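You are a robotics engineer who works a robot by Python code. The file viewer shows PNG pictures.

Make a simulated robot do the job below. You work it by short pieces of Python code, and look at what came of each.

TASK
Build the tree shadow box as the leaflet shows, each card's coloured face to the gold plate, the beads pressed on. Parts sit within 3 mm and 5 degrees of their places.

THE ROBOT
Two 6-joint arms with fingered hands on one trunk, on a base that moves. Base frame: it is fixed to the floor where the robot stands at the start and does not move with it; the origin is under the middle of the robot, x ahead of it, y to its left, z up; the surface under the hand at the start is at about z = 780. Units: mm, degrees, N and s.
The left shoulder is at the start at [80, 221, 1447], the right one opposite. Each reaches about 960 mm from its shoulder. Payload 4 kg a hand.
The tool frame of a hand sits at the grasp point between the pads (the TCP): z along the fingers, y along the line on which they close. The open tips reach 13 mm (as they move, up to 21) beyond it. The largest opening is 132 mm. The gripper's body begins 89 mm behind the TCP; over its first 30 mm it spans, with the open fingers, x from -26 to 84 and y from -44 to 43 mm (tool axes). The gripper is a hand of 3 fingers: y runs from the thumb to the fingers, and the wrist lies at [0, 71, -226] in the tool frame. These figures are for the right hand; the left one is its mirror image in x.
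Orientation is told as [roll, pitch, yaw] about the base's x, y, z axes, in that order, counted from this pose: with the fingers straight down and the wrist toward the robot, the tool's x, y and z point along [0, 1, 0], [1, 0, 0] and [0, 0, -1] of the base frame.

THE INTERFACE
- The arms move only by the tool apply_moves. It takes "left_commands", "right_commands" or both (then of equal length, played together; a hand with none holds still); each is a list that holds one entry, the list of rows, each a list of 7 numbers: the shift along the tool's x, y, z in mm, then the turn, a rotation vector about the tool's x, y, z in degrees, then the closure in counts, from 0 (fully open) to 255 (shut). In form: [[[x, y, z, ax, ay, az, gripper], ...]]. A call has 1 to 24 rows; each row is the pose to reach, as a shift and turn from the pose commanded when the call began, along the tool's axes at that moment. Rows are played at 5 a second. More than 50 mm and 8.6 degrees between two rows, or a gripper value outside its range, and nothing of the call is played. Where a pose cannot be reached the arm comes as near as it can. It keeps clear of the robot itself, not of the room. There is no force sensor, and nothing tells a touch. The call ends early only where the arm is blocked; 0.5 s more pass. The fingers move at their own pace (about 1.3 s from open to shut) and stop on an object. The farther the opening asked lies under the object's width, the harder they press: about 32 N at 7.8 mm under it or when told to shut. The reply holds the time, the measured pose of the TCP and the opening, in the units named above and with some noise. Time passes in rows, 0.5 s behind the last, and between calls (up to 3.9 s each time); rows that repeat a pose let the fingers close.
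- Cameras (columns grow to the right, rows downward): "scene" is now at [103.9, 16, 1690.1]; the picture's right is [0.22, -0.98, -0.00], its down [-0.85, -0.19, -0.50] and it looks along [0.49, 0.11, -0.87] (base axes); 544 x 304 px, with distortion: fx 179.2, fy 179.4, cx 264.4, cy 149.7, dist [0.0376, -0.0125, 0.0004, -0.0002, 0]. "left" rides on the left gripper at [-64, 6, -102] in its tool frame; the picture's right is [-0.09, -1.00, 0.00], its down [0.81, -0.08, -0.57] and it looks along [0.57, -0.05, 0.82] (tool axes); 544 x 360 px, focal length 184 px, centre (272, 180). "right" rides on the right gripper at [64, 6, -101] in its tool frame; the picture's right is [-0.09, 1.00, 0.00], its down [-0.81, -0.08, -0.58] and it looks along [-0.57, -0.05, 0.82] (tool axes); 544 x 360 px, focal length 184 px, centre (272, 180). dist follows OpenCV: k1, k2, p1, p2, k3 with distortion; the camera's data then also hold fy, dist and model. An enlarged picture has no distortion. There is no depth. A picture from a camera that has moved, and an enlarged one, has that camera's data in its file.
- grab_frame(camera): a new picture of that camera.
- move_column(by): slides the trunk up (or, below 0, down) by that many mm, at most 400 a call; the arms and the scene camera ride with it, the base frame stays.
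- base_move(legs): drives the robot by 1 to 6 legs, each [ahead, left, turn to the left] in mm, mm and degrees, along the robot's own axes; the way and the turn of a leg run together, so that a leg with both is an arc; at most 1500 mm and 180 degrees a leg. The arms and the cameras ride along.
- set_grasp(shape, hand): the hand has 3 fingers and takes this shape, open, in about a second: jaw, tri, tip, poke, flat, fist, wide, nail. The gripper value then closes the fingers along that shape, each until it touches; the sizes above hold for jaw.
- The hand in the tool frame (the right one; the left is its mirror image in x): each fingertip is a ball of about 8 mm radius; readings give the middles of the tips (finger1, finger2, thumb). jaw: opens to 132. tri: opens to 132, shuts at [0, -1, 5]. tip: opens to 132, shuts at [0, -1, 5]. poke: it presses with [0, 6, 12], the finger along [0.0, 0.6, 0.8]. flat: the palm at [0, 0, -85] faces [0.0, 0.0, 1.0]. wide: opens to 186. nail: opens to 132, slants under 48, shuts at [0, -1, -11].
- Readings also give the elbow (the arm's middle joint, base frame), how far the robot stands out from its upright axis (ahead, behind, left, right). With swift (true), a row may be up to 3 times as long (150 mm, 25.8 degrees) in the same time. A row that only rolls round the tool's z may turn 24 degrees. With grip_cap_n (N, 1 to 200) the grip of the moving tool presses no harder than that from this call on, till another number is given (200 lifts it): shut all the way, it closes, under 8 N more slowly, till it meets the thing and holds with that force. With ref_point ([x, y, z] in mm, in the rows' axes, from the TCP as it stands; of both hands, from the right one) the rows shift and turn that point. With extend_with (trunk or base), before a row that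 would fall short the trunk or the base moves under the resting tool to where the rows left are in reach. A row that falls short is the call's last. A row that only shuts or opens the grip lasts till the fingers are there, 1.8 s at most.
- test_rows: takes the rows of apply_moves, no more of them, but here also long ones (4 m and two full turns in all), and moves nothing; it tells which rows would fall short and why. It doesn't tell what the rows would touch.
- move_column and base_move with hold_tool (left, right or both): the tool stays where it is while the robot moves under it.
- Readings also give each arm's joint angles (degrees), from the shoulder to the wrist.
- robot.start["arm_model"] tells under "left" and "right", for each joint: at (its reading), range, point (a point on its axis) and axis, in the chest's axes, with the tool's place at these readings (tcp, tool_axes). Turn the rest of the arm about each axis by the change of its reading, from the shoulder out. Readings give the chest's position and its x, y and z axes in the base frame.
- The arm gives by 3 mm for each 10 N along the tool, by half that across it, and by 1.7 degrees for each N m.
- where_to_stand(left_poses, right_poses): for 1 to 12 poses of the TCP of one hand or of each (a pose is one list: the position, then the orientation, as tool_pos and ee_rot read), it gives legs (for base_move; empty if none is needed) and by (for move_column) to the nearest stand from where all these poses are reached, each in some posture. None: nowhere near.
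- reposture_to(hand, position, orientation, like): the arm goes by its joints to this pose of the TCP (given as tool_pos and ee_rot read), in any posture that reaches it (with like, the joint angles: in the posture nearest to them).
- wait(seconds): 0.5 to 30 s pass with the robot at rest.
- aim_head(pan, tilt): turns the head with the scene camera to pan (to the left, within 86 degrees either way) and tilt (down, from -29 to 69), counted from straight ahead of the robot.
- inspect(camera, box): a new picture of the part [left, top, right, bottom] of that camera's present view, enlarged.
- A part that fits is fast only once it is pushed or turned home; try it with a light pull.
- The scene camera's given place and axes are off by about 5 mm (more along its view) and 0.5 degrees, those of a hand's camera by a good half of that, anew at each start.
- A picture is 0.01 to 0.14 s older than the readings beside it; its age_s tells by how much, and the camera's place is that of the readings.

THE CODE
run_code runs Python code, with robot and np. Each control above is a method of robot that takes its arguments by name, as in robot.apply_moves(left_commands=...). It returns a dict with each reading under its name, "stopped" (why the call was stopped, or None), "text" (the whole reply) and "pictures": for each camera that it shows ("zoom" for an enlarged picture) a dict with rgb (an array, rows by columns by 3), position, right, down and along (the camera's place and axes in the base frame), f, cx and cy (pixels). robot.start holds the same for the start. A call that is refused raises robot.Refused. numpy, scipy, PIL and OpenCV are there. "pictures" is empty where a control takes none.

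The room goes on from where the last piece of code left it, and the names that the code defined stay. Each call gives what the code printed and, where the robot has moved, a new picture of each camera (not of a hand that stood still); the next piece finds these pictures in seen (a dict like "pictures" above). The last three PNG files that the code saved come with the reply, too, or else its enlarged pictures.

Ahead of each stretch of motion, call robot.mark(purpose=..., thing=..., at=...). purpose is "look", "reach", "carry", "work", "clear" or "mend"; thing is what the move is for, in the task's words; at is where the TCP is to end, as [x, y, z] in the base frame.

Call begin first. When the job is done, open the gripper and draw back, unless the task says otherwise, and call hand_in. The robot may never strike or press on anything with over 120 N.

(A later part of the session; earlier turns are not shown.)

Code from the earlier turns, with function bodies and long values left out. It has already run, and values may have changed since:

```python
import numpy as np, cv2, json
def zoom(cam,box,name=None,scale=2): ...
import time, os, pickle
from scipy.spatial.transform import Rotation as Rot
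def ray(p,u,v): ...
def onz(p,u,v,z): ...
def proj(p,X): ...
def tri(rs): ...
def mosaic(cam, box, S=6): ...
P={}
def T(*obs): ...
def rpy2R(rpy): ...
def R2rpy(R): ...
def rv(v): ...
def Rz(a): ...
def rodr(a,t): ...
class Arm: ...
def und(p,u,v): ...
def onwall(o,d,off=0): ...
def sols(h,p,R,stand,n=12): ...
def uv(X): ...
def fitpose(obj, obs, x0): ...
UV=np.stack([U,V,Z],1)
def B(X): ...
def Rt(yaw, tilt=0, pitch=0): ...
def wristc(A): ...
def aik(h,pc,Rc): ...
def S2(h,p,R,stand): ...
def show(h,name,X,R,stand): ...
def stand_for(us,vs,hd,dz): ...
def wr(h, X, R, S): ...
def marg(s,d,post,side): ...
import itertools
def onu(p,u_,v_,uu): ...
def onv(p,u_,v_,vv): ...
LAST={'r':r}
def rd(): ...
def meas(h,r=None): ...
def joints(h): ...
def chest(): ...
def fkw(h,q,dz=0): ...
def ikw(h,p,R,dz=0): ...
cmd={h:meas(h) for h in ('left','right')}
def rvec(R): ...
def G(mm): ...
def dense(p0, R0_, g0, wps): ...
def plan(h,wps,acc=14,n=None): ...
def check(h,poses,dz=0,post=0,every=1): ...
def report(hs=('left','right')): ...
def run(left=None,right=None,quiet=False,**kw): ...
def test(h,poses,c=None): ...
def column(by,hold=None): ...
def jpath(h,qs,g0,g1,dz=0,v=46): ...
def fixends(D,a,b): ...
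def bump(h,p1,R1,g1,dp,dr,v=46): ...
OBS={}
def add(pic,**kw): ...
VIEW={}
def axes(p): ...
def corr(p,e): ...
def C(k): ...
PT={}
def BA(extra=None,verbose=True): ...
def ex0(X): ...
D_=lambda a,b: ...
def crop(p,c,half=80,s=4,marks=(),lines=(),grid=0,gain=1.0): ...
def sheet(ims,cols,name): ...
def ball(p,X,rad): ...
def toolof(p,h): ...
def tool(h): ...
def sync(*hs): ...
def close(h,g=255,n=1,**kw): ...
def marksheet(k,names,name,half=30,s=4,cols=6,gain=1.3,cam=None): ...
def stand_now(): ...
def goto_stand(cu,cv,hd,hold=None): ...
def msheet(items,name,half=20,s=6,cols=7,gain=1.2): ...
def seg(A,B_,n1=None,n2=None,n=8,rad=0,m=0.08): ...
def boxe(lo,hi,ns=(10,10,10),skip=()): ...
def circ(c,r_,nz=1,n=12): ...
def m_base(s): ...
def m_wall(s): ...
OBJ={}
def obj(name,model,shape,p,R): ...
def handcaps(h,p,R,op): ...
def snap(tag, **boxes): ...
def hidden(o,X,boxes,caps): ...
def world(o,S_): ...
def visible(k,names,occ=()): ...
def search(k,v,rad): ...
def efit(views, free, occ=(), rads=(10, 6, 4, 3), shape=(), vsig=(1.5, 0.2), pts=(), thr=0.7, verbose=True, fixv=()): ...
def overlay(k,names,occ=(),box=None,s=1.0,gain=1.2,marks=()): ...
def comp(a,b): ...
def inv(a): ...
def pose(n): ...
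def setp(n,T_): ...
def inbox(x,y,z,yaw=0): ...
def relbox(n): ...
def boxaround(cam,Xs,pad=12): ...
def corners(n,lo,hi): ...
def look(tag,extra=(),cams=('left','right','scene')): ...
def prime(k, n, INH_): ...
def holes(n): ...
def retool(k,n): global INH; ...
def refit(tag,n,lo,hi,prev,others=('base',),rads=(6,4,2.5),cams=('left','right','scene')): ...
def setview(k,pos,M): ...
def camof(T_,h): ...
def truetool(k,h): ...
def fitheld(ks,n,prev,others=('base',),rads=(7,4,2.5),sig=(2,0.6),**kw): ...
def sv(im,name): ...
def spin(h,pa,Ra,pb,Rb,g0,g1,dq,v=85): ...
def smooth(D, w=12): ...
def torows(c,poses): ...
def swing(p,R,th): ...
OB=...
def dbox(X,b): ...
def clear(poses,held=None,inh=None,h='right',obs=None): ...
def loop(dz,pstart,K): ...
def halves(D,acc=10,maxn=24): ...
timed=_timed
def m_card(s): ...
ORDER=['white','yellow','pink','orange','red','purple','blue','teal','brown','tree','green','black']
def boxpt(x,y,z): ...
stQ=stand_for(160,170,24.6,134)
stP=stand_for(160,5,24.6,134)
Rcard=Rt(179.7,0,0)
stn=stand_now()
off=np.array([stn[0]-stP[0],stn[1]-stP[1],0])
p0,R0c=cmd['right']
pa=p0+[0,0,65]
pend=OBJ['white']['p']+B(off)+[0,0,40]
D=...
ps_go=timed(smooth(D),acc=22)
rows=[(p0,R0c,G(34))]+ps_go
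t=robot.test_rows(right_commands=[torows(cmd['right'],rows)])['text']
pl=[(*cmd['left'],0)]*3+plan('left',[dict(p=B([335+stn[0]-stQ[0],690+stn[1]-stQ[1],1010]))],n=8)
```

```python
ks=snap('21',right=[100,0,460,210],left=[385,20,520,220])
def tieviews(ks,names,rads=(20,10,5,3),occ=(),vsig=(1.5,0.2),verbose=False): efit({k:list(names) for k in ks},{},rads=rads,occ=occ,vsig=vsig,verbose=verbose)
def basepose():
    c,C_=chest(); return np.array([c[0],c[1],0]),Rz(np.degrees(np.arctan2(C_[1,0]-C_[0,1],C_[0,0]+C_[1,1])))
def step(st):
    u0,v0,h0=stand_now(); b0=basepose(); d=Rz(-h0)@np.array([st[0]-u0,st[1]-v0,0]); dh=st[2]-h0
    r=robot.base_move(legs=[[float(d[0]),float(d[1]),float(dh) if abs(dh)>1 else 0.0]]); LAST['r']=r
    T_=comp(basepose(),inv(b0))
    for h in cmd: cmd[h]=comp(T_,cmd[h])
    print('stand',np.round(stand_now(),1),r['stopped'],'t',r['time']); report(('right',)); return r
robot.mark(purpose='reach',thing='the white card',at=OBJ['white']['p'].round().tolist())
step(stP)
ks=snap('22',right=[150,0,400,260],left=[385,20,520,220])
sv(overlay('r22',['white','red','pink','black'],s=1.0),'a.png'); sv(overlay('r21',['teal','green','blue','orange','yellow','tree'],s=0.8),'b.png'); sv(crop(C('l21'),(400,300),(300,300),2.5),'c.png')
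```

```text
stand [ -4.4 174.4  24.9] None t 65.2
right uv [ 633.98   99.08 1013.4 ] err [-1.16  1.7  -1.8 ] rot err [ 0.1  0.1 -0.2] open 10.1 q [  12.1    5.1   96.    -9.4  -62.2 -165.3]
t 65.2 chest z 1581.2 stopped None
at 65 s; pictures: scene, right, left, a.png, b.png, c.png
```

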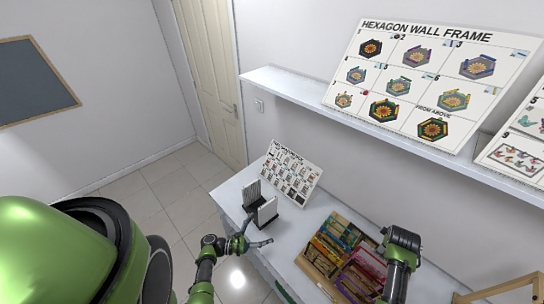

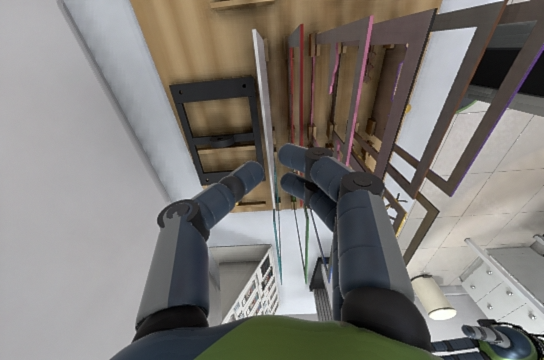

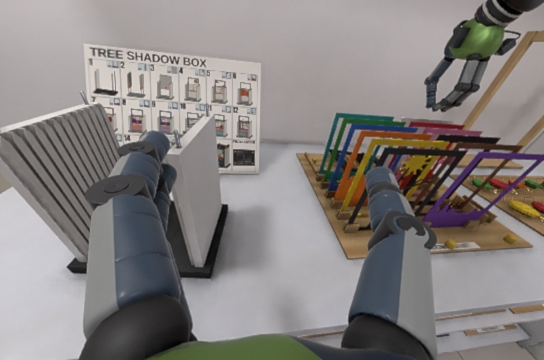

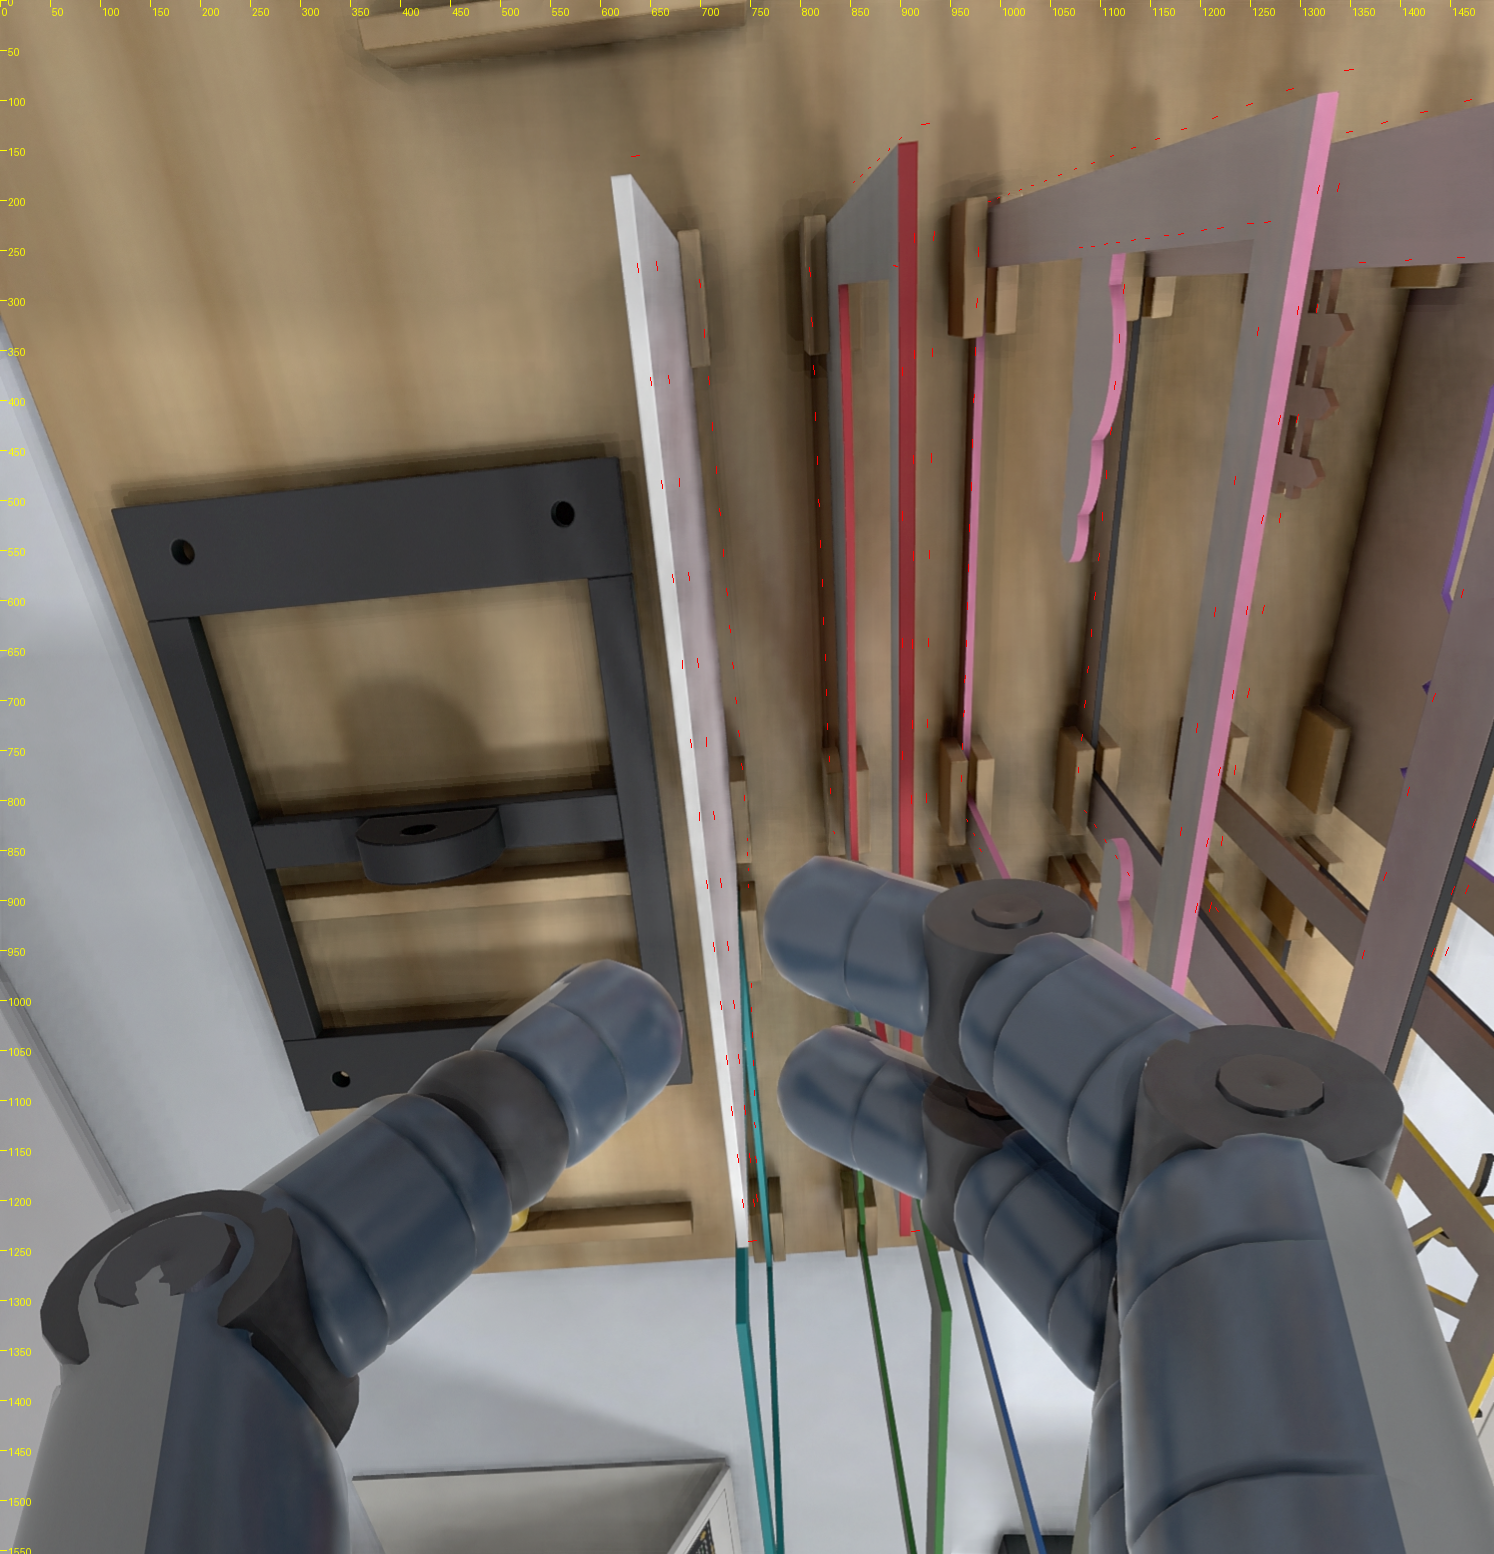

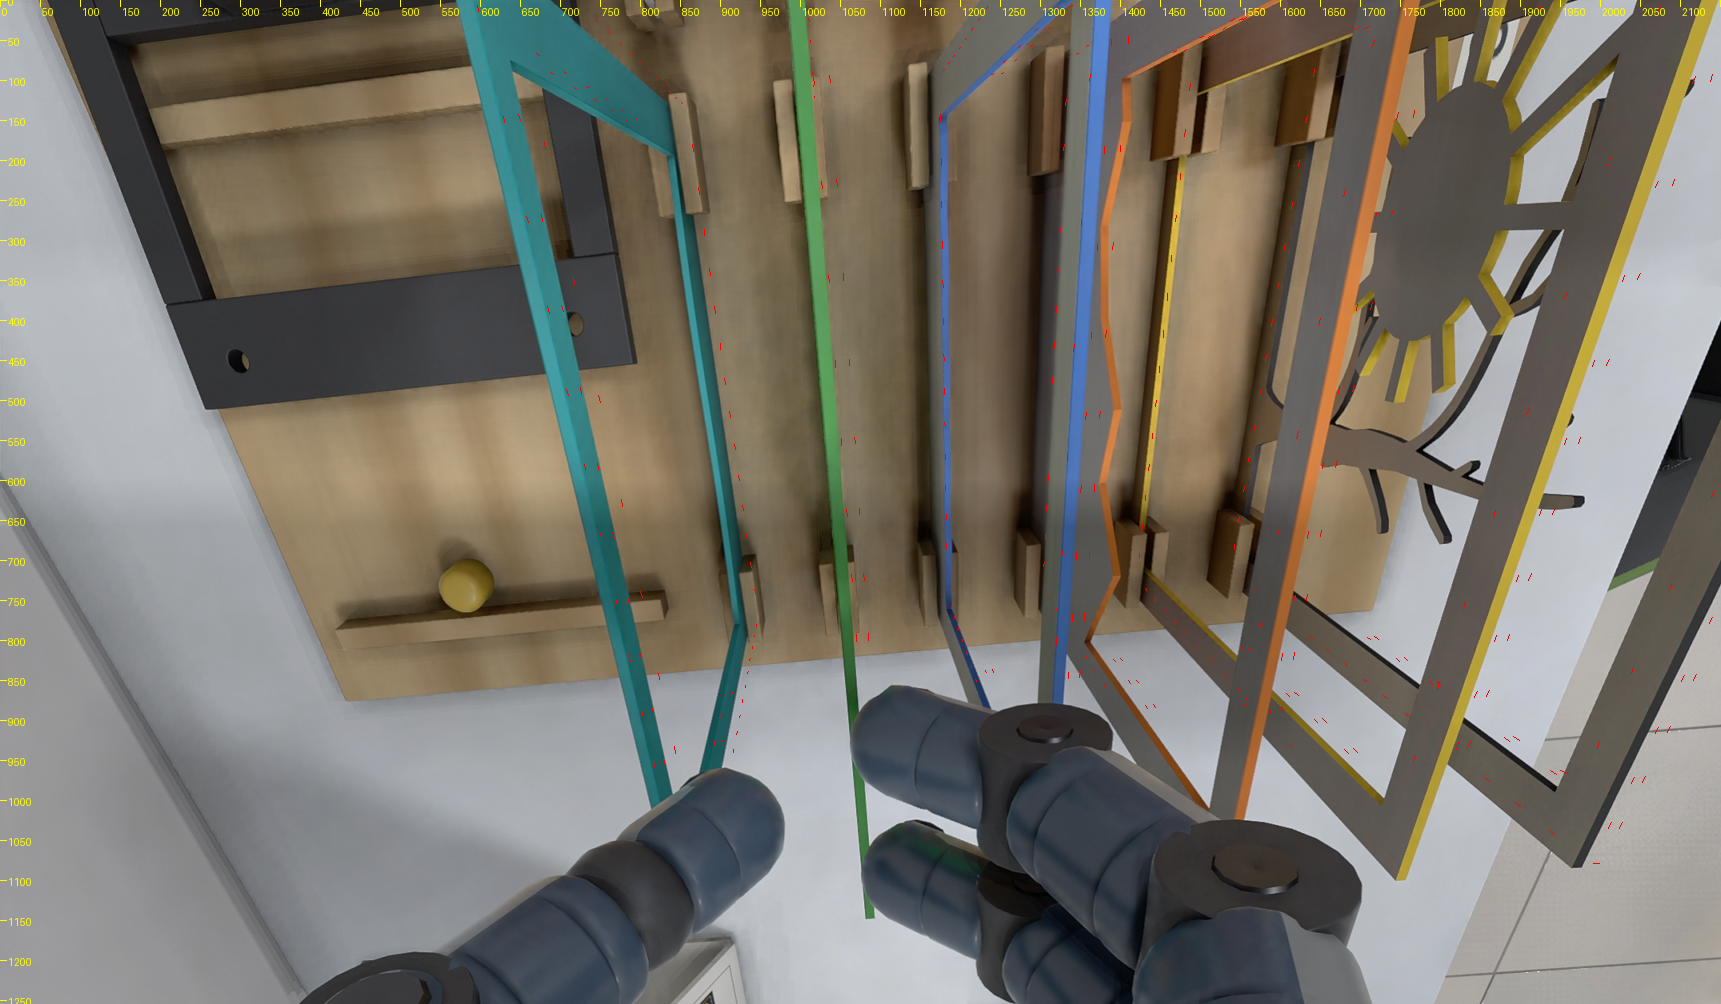

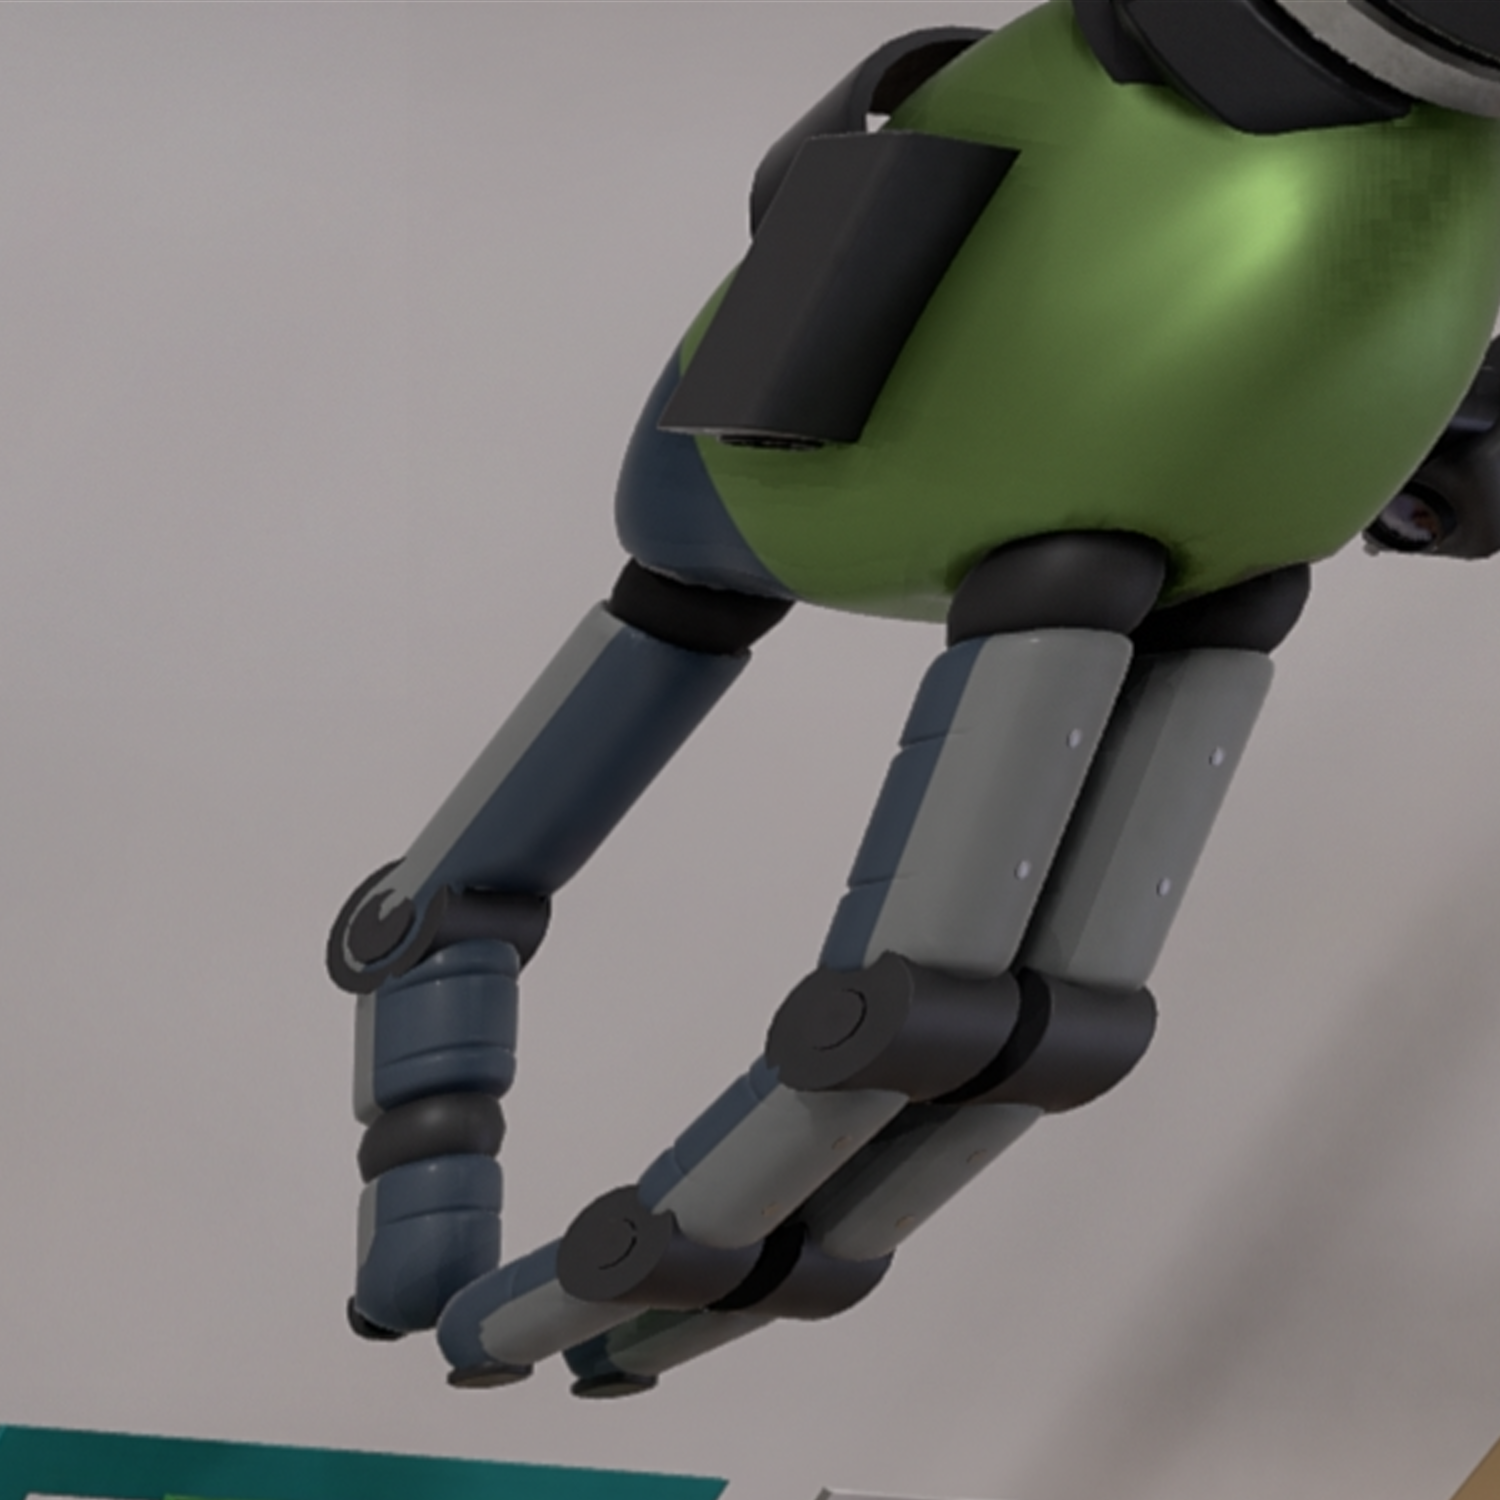

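```python
def m_lid(s):
    A,B_,H=s['A'],s['B'],s['H']; out=[boxe([-A,-B_,-H],[A,B_,0],(8,10,0))]
    for sx in (-1,1):
        for sy in (-1,1): out.append(circ([sx*52,sy*82,0],s['r'],n=10))
    ia,ib,cb=s['ia'],s['ib'],s['cb']; bx=[([-A,ib,-H],[A,B_,0]),([-A,-B_,-H],[A,-ib,0]),([ia,-ib,-H],[A,ib,0]),([-A,-ib,-H],[-ia,ib,0]),([-ia,-cb,-H],[ia,cb,0]),([-15,-5,0],[15,5,24])]
    for z,nz in ((0,1),(-H,-1)):
        for sg in (-1,1):
            out.append(seg([-ia,sg*ib,z],[ia,sg*ib,z],[0,-sg,0],[0,0,nz],6))
            for sy in (-1,1): out.append(seg([sg*ia,sy*cb,z],[sg*ia,sy*ib,z],[-sg,0,0],[0,0,nz],4,m=0.15))
    return np.vstack(out),bx
cl=(PT['lA']+PT['lB']+PT['lC']+PT['lD'])/4; ex=PT['lB']+PT['lC']-PT['lA']-PT['lD']; ey=PT['lA']+PT['lB']-PT['lC']-PT['lD']; ex/=np.linalg.norm(ex); ey-=ex*(ex@ey); ey/=np.linalg.norm(ey)
obj('lid',m_lid,dict(A=66,B=93,H=7,r=3,ia=55,ib=68,cb=7),cl,np.stack([ex,ey,np.cross(ex,ey)],1))
def onobj(k,n,px,z=0):
    o,d=ray(C(k),*px); p,R=pose(n); ol=R.T@(o-p); dl=R.T@d; return ol+dl*(z-ol[2])/dl[2]
print([onobj('r3','lid',q) for q in [(581,271),(656,684),(150,741),(497,322),(578,666),(226,702),(97,358),(282,342),(324,338)]])
add('r22',white_R=(621,176),white_L=(742,1247),red_R=(908,142),red_L=(905,1236),pink_R=(1328,93),lD=(563,514),lC=(182,552),lB=(341,1079))
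add('r21',green_L=(1087.5,1147.5),yellow_L=(1751,1100),tree_L=(1971,1084),lB=(297.5,451),lA=(719,405),bdFL=(432,876))
add('r12',N2=(697,364),N1=(760,1079),purple_R=(1140,361),brown_R=(1102.7,678.5),red_R=(1035.5,1259.5),white_R=(1025,1352),bdFR=(657,1233))
LP={'lA':[-52,82,0],'lB':[52,82,0],'lC':[52,-82,0],'lD':[-52,-82,0]}
rv_=['r2','r3','r6w','r12','r21','r22','l3','l2']
pts=[(k,'lid',LP[n],v) if n in LP else (k,n[:-2],[0,75 if n[-1]=='L' else -75,0],v) for (k,n),v in OBS.items() if k in rv_ and (n in LP or n[:-2] in ORDER)]
P['r2']['caps']=handcaps('right',*toolof(P['r2'],'right'),132); P['r3']['caps']=handcaps('right',*toolof(P['r3'],'right'),39); P['l3']['caps']=handcaps('left',*toolof(P['l3'],'left'),132); P['l2']['caps']=handcaps('left',*toolof(P['l2'],'left'),132); P['r6w']['caps']=handcaps('right',*toolof(P['r6w'],'right'),14)
OBJ['red']['R']=OBJ['red']['R']@rv([0,1.6,0])
t0=time.time()
efit({k:ORDER+['lid'] for k in rv_},{**{n:((2,1,0.3),(0.1,0.8,0.3)) for n in ORDER},'lid':(1,0.3)},pts=pts,rads=(5,3),verbose=False,shape=[('lid',a) for a in ('A','B','ia','ib','r','H')])
print(time.time()-t0)
for n in ORDER+['lid']: print(n,uv(OBJ[n]['p']),Rot.from_matrix(UV.T@OBJ[n]['R']).as_euler('xyz',degrees=True))
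print(OBJ['lid']['shape'],[(k,VIEW[k].round(2).tolist()) for k in rv_])
sv(overlay('r22',['white','red','pink','black','lid'],s=1.0),'a.png'); sv(overlay('r2',ORDER+['lid'],s=1.0),'b.png')
```

```text
[array([ 67.26, -94.22,   0.  ]), array([-66.11, -93.45,   0.  ]), array([-67.26,  93.68,   0.  ]), array([ 55.15, -63.95,   0.  ]), array([-56.63, -66.24,   0.  ]), array([-56.26,  62.3 ,   0.  ]), array([55.25, 65.08,  0.  ]), array([55.02,  5.98,  0.  ]), array([55.07, -7.59,  0.  ])]
138.62153553962708
white [636.26  92.02 975.27] [ 0.01 -0.65 -0.31]
yellow [493.42 262.79 975.2 ] [ 0.07 -0.34 -0.39]
pink [566.37  92.35 975.14] [ 0.03  0.01 -0.33]
orange [528.4  262.63 975.27] [-0.1  -0.36 -0.31]
red [607.36  92.17 975.1 ] [-0.01  1.63 -0.33]
purple [455.51  92.9  975.19] [ 0.07 -0.28 -0.38]
blue [564.51 262.41 975.28] [ 0.02  0.04 -0.32]
teal [639.35 262.01 975.12] [ 0.02  0.   -0.3 ]
brown [492.2   92.74 975.22] [ 0.01 -0.61 -0.33]
tree [459.29 262.99 975.11] [-0.03 -0.   -0.3 ]
green [600.47 262.23 975.19] [-0.03 -0.2  -0.33]
black [530.48  92.58 975.32] [ 0.02  0.04 -0.38]
lid [727.04 152.11 802.86] [ 6.03  0.04 -0.29]
{'A': np.float64(67.82291348708188), 'B': np.float64(93.8756031176255), 'H': np.float64(7.276455705587604), 'r': np.float64(3.0528795342485218), 'ia': np.float64(56.1107654945298), 'ib': np.float64(66.05547619320207), 'cb': 7} [('r2', [0.19, -0.59, 0.07, -0.08, 0.01, -0.0]), ('r3', [-0.09, 0.21, -0.52, 0.03, 0.04, 0.07]), ('r6w', [-0.29, -1.3, -0.32, -0.04, 0.06, -0.01]), ('r12', [-1.24, -0.35, -0.79, -0.08, 0.06, 0.06]), ('r21', [1.96, -0.97, -0.82, -0.04, 0.14, -0.04]), ('r22', [1.25, -1.31, -0.61, -0.08, 0.1, 0.01]), ('l3', [-0.51, 0.16, 0.31, 0.07, 0.11, 0.05]), ('l2', [-0.58, 1.18, -0.07, 0.22, 0.24, -0.07])]
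at 65 s; pictures: a.png, b.png
```

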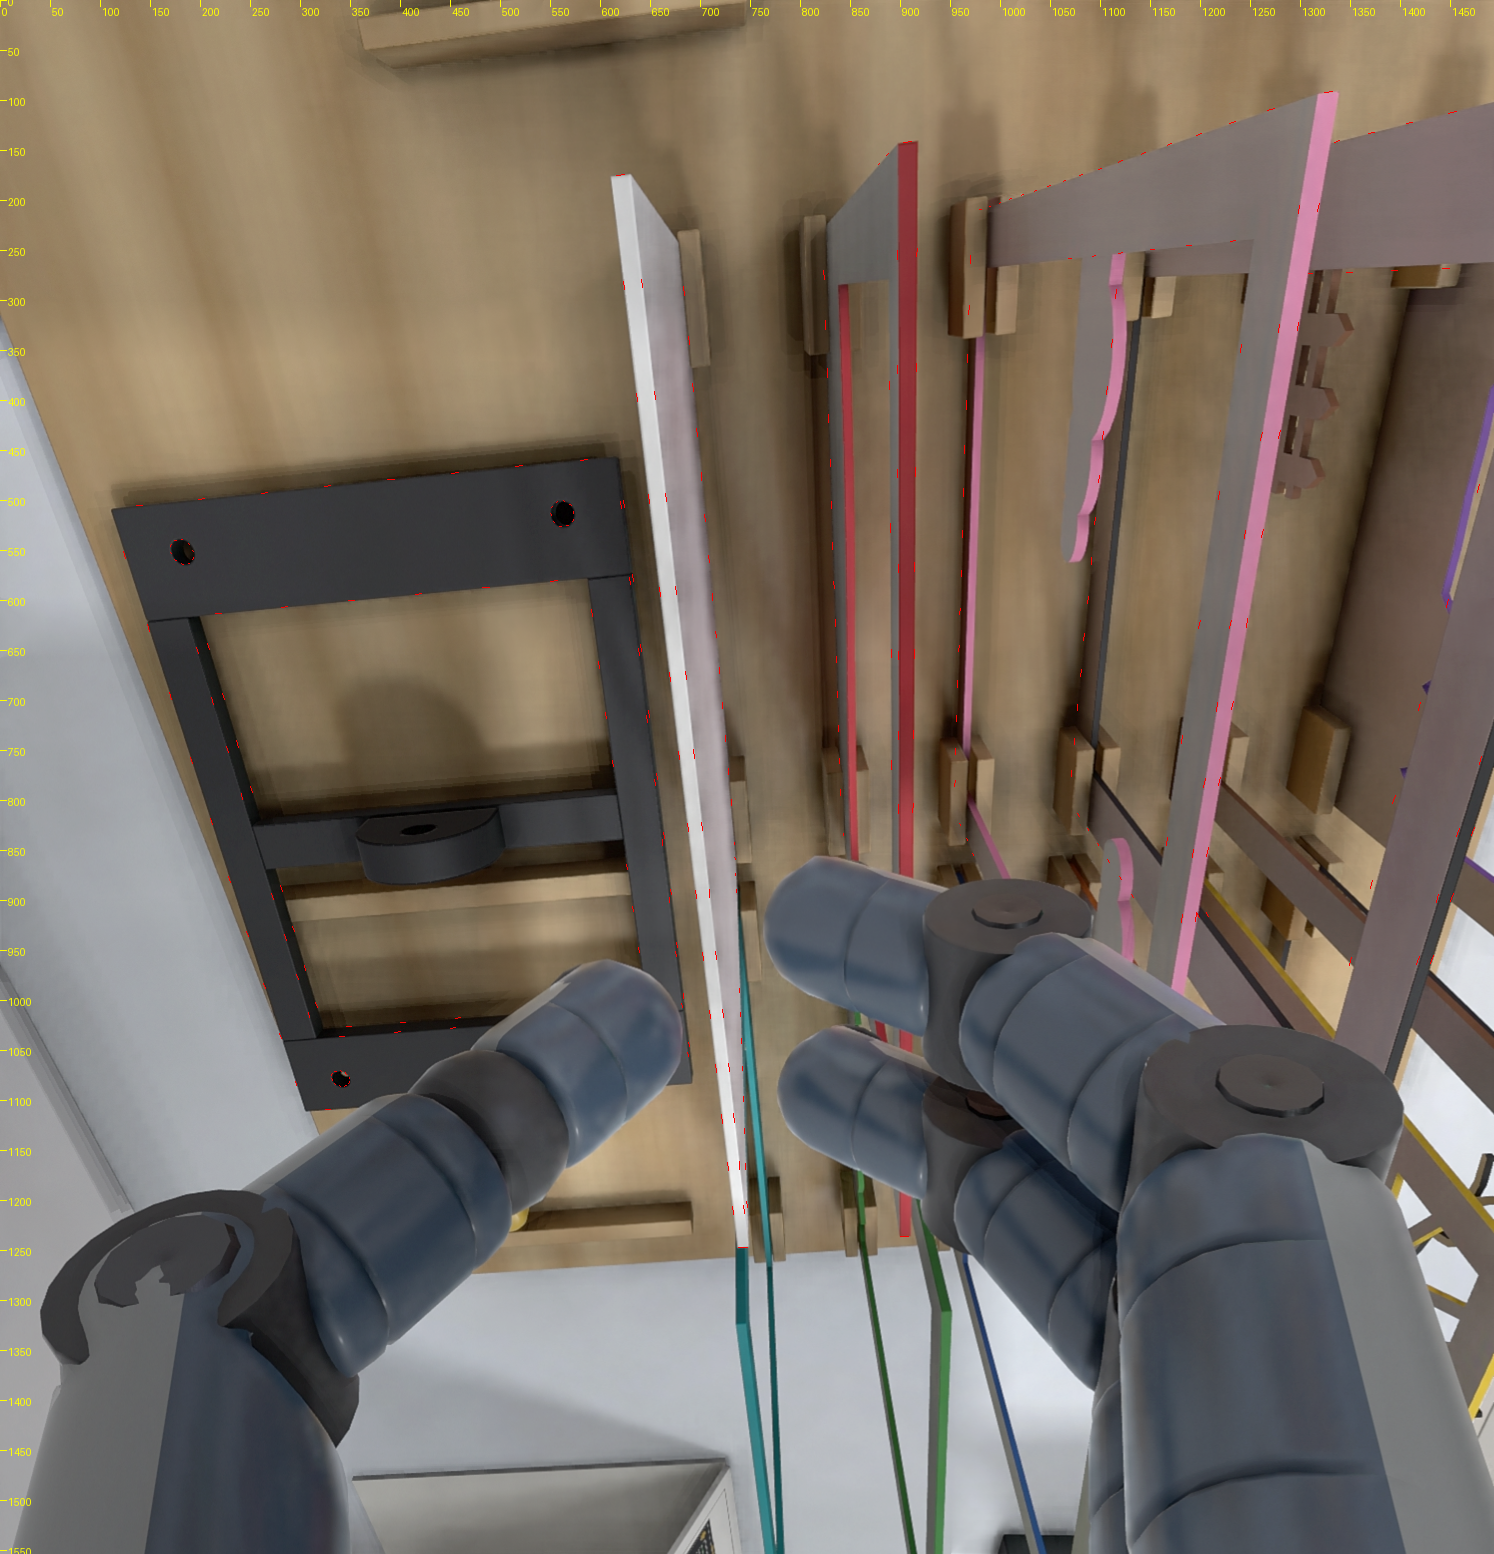

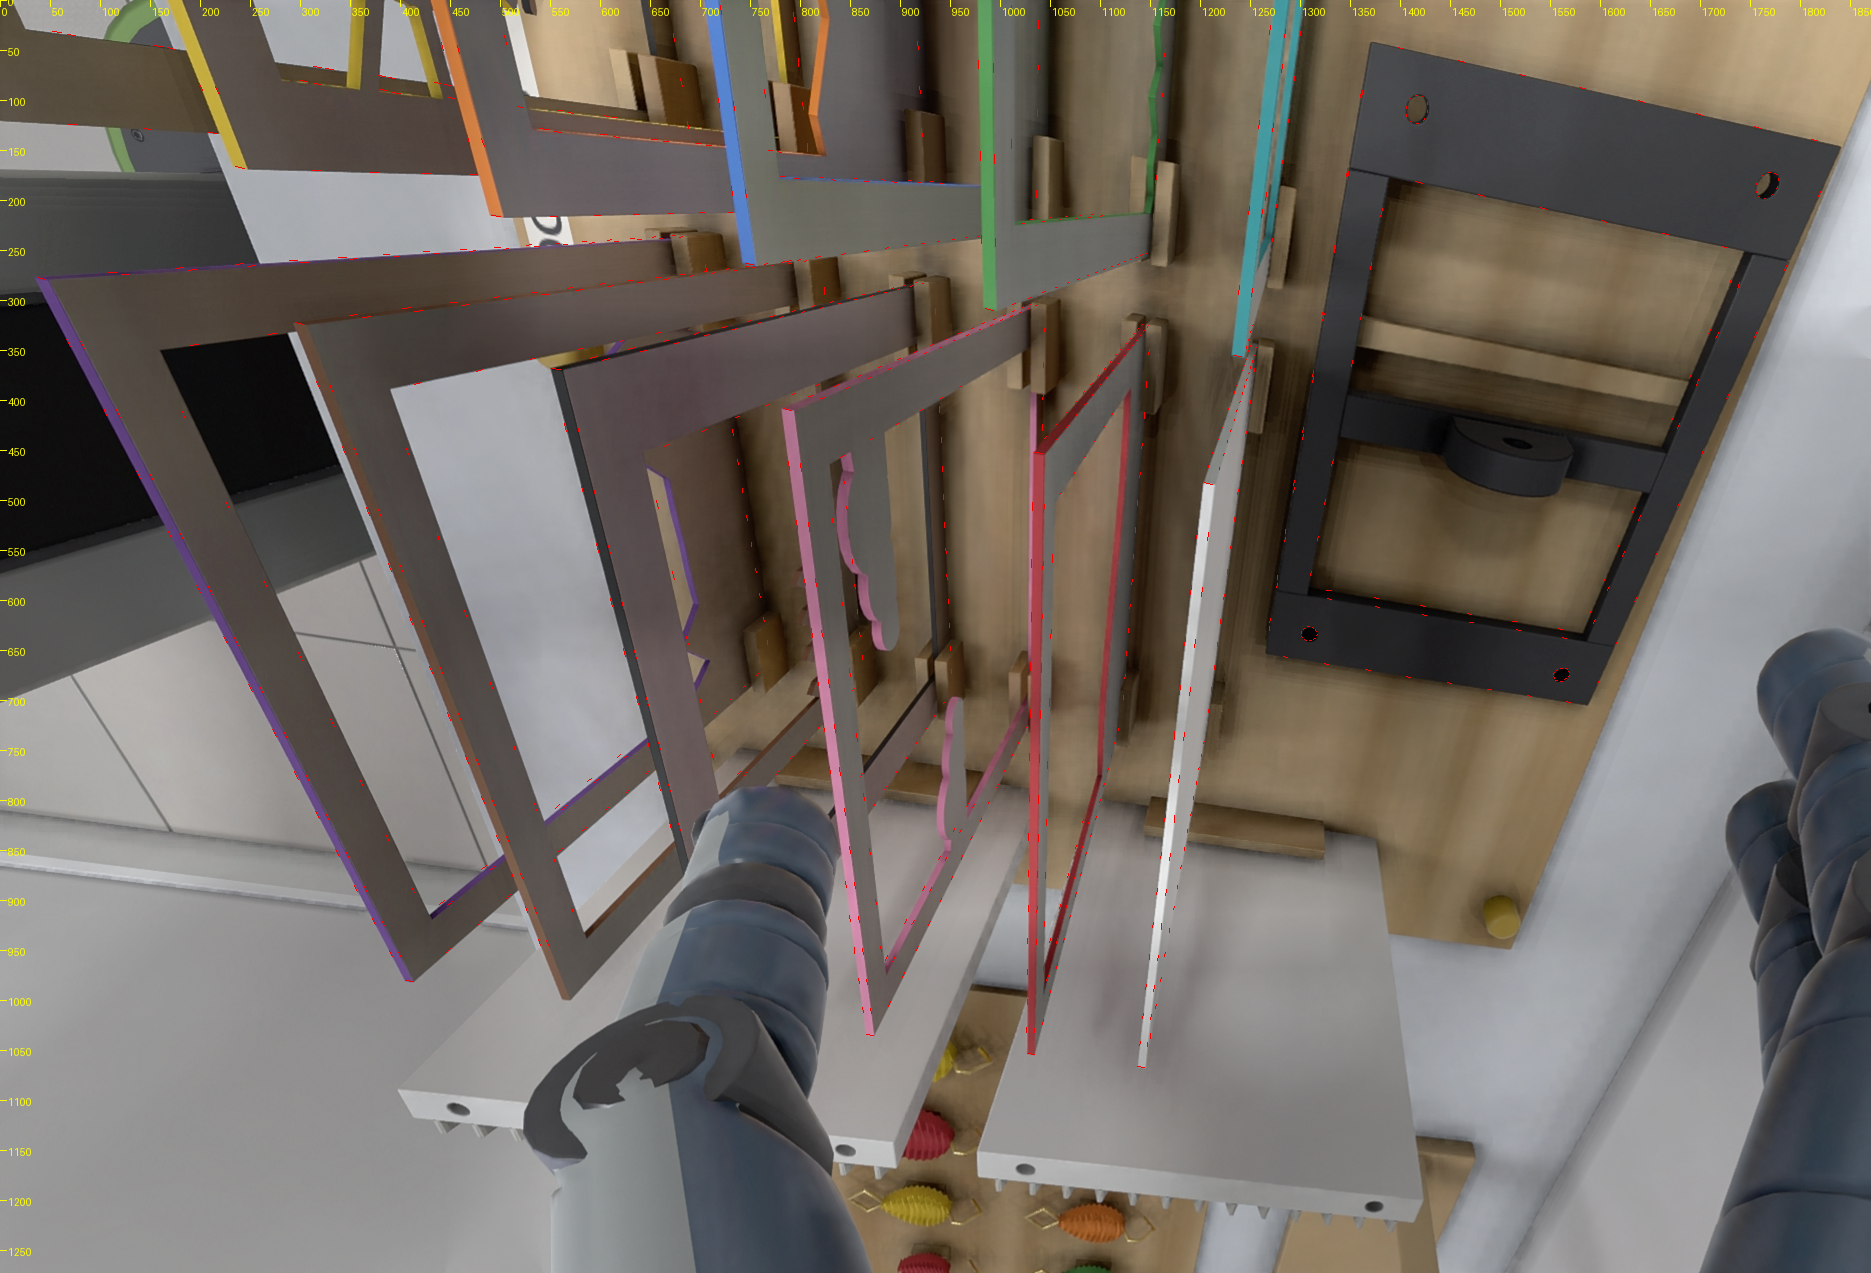

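```python
RACK={n:pose(n) for n in ORDER}
tt=truetool('r22','right'); print('true - cmd',UV.T@(tt[0]-cmd['right'][0]),UV.T@rvec(tt[1]@cmd['right'][1].T),rd()['right_fingertips'])
def ontool(k,px,T_,x):
    o,d=ray(C(k),*px); ol=T_[1].T@(o-T_[0]); dl=T_[1].T@d; return ol+dl*(x-ol[0])/dl[0]
for x in (20,21): print([ontool('r22',q,tt,x) for q in [(1008,914),(1091,915),(924,920),(1008,879)]])
t21=truetool('r21','right'); c=C('l20'); setview('l21',c['position'],axes(c))
print([ontool('l21',q,t21,-20.5) for q in [(344,497),(344,521),(366,497),(433,408)]],ontool('l21',(296,555),t21,-12),ontool('l21',(250,535),t21,0))
```

```text
true - cmd [-1.99  0.97 -2.28] [ 0.07  0.13 -0.13] [[12.5, 14.3, 5.3], [-11.9, 14.2, 5.9], [-0.2, -14.4, 4.0]]
[array([ 20.  ,  29.22, -11.06]), array([ 20.  ,  36.64, -12.58]), array([ 20.  ,  21.26, -10.93]), array([20.  , 30.72, -3.6 ])]
[array([ 21.  ,  28.78, -12.95]), array([ 21.  ,  36.06, -14.43]), array([ 21.  ,  20.98, -12.81]), array([21.  , 30.25, -5.64])]
[array([-20.5 ,  28.55, -10.23]), array([-20.5 ,  33.65,  -3.13]), array([-20.5 ,  36.29, -12.01]), array([-20.5 ,  40.63, -41.57])] [-12.    15.95  13.29] [  0.   -18.47  14.  ]
at 65 s; pictures: none, as the robot has not moved
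```

```python
cmd['right']=tt
Pg=RACK['white'][0]+B([2.4,0,-0.3]); Rcard=Rt(179.7,0,0)
ps=plan('right',[dict(p=Pg+[0,0,20],R=Rcard,v=12,r=6),dict(p=Pg,v=7)],acc=6)
r=run(right=ps)
ks=snap('23',right=[215,0,335,270],left=[400,95,520,180])
def gradimg(k):
    if 'gxy' not in P[k]:
        im=40*np.log(P[k]['rgb'].astype(np.float32)+25); im=cv2.GaussianBlur(im,(0,0),2.2); gx=cv2.Sobel(im,cv2.CV_32F,1,0)/8; gy=cv2.Sobel(im,cv2.CV_32F,0,1)/8
        P[k]['gxy']=np.dstack([(gx*gx).sum(2),(gx*gy).sum(2),(gy*gy).sum(2)])
    return P[k]['gxy']
def escore(k,q,nn):
    g=gradimg(k); H,W=g.shape[:2]; x=np.clip(np.rint(q[...,0]).astype(int),0,W-1); y=np.clip(np.rint(q[...,1]).astype(int),0,H-1); G_=g[y,x]
    a=G_[...,0]*nn[:,0]**2+2*G_[...,1]*nn[:,0]*nn[:,1]+G_[...,2]*nn[:,1]**2; b=G_[...,0]+G_[...,2]-a
    return np.tanh(np.maximum(np.sqrt(np.maximum(a,0))-np.sqrt(np.maximum(b,0)),0)/1.5)
def coarse_view(k,names,rng=(4,4,4),st=0.4,occ=()):
    c=C(k); vs=visible(k,names,occ); X=[];nn=[]
    for n,v in vs.items():
        s=OBJ[n]['model'](OBJ[n]['shape'])[0][v['i']]; g=v['w']==0; X.append(world(OBJ[n],s)[g]); nn.append(v['n'][g])
    X=np.vstack(X);nn=np.vstack(nn); G_=np.array(list(itertools.product(*[np.arange(-a,a+1e-6,st) for a in rng])))@UV.T
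    q=proj(c,(X[None]-G_[:,None]).reshape(-1,3)).reshape(len(G_),-1,2); sc=escore(k,q,nn).mean(1); i=np.argmax(sc)
    setview(k,c['position']+G_[i],axes(c)); return UV.T@G_[i],round(float(sc[i]),2),round(float(np.median(sc)),2)
def prune():
    for k in list(P):
        P[k].pop('f32',None); P[k].pop('gxy',None)
setview('r23',*camof(cmd['right'],'right')); print(coarse_view('r23',['white','red','lid'],(3,3,3),0.3))
tieviews(['r23'],['white','red','lid'],rads=(6,3),verbose=True)
tt=truetool('r23','right'); print('true - cmd',UV.T@(tt[0]-cmd['right'][0]),UV.T@rvec(tt[1]@cmd['right'][1].T))
sheet([overlay('r23',['white','red'],s=0.7),cv2.resize(P['l23']['rgb'],None,fx=1.5,fy=1.5)],2,'a.png')
```

```text
right uv [639.93  94.41 976.  ] err [1.26 2.38 1.03] rot err [ 0.1  0.1 -0. ] open 10.1 q [  13.     5.6   89.    -9.4  -55.6 -165.1]
t 66.8 chest z 1580.7 stopped None
(array([ 0.9,  0.3, -2.4]), 0.86, 0.44)
r23/white n=51 in=49 med=0.26 | r23/red n=45 in=23 med=0.80 | r23/lid n=43 in=29 med=0.58
r23 [-0.55 -4.73  0.94 -0.23  0.06  0.06]
true - cmd [ 0.81  0.11 -3.4 ] [0.32 0.12 0.06]
at 67 s; pictures: scene, right, a.png
```

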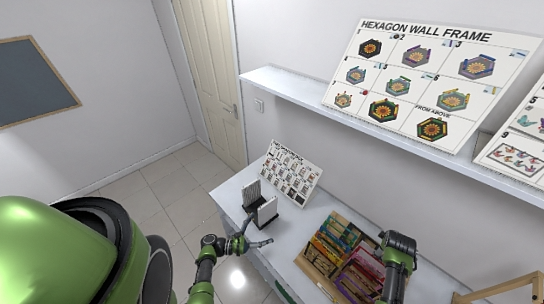

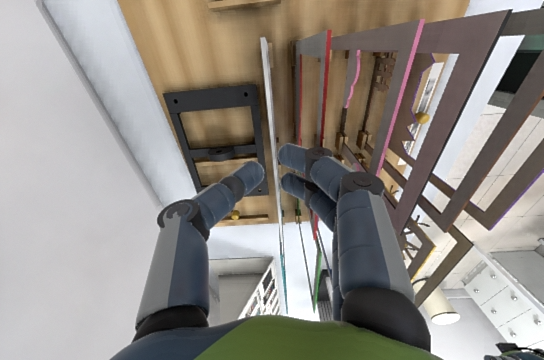

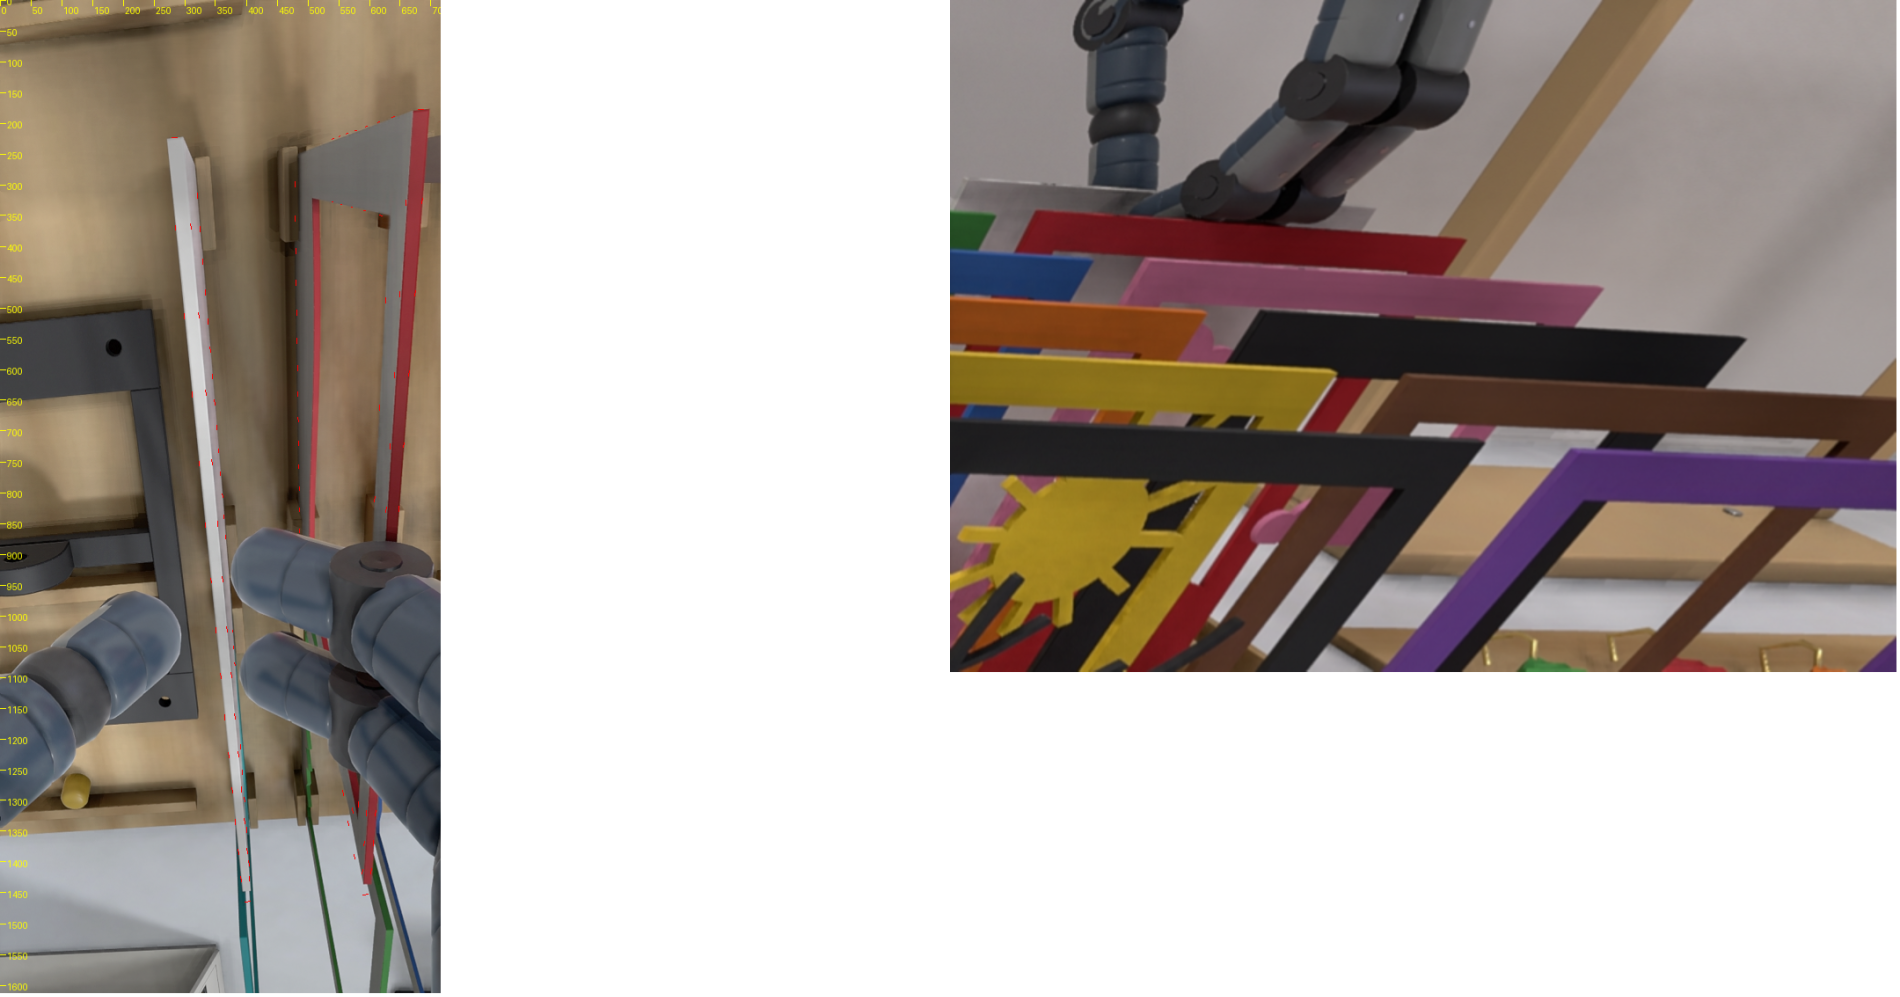

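```python
def m_card(s):
    t,w,H=s['t'],s['w'],s['H']; out=[boxe([-t,-w,-H],[t,w,0],(0,14,16))]; bx=[([-t,-w,-H],[t,w,0])]
    if s.get('side'):
        sd,tp=s['side'],s['top']; bx=[([-t,-w,-H],[t,-w+sd,0]),([-t,w-sd,-H],[t,w,0]),([-t,-w,-tp],[t,w,0]),([-t,-w,-H],[t,w,-H+5])]
        for sx in (-1,1):
            out.append(seg([sx*t,-w+sd,-tp],[sx*t,w-sd,-tp],[sx,0,0],[0,0,-1],8))
            for sy in (-1,1): out.append(seg([sx*t,sy*(w-sd),-tp],[sx*t,sy*(w-sd),-100],[sx,0,0],[0,-sy,0],6))
    for sy in (-1,1): out.append(seg([-t,sy*w,0],[t,sy*w,0],[0,sy,0],[0,0,1],7,m=0.4,rad=-1))
    return np.vstack(out),bx
for n in ORDER: OBJ[n]['model']=m_card
setview('r23',*camof(cmd['right'],'right')); print(coarse_view('r23',['white','red','lid'],(3,3,3),0.3))
tieviews(['r23'],['white','red','lid'],rads=(6,3),verbose=True)
tt=truetool('r23','right'); print('true - cmd',UV.T@(tt[0]-cmd['right'][0]),UV.T@rvec(tt[1]@cmd['right'][1].T))
sv(overlay('r23',['white','red'],s=0.7),'a.png')
```

```text
(array([ 0.9,  0.3, -2.4]), 0.81, 0.39)
r23/white n=57 in=56 med=0.22 | r23/red n=50 in=29 med=0.72 | r23/lid n=43 in=30 med=0.52
r23 [-0.56 -4.69  0.93 -0.23  0.06  0.05]
true - cmd [ 0.81  0.13 -3.38] [0.31 0.12 0.07]
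at 67 s; pictures: a.png
```

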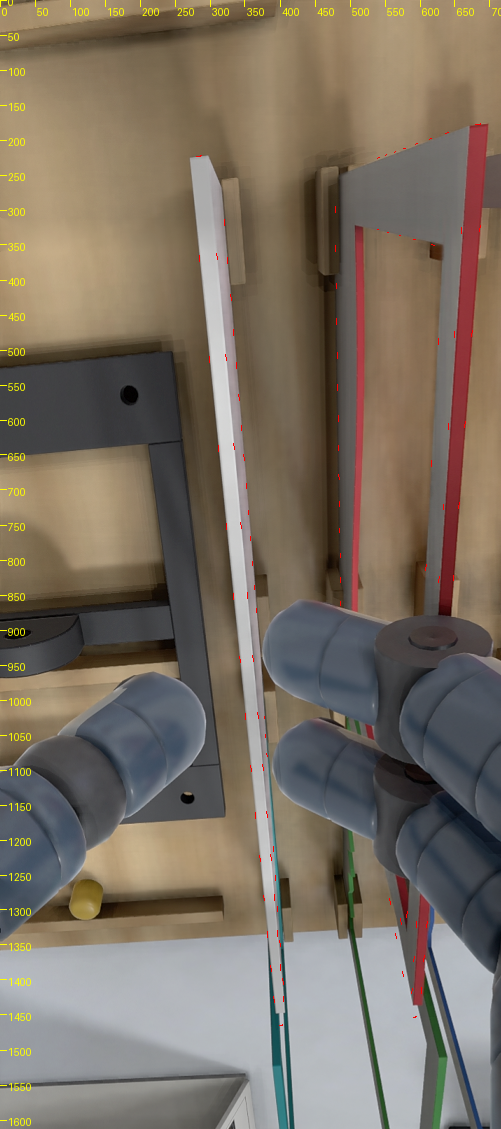

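```python
setview('r23',*camof(cmd['right'],'right')); print(coarse_view('r23',['white','lid'],(3,3,3),0.3))
pts=[('r23','white',[0,75,0],(397,1447)),('r23','white',[0,-75,0],(284.5,223)),('r23','red',[0,75,0],(597,1435)),('r23','red',[0,-75,0],(684,177)),('r23','lid',[-52,-82,0],(185,564)),('r23','lid',[-52,82,0],(268,1139))]
efit({'r23':['white','red','lid']},{'red':((2,.1,.1),(.05,1,.3))},pts=pts,rads=(6,3))
tt=truetool('r23','right'); print('true - cmd',UV.T@(tt[0]-cmd['right'][0]),UV.T@rvec(tt[1]@cmd['right'][1].T))
RACK['red']=pose('red')
close('right',255,2); print(rd()['right_fingertips'])
ks=snap('24',right=[215,0,335,270])
sv(P['r24']['rgb'],'a.png')
```

```text
(array([ 0.6,  0.3, -0. ]), 0.92, 0.4)
r23/white n=65 in=62 med=0.18 | r23/red n=63 in=55 med=0.19 | r23/lid n=51 in=44 med=0.27
pts [[2.8, -0.3], [-0.7, -0.0], [-1.0, 0.2], [-0.5, 0.5], [-1.0, 0.1], [-0.8, -0.0]]
r23 [-0.36 -2.21 -1.66 -0.02  0.05  0.03]
red [606.26  92.19 975.14] [-0.01  1.39 -0.27] sd [0.04 0.03 0.08 0.03 0.03 0.04]
true - cmd [ 0.66  0.29 -0.08] [0.1  0.12 0.07]
right uv [639.9   94.09 975.5 ] err [1.24 2.07 0.53] rot err [ 0.1  0.2 -0. ] open 1.1 q [  13.1    5.7   88.9   -9.4  -55.6 -165.1]
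t 68.1 chest z 1580.6 stopped None
[[12.3, 5.8, 4.0], [-12.7, 6.1, 3.5], [0.1, -6.0, 2.3]]
at 68 s; pictures: scene, right, a.png
```

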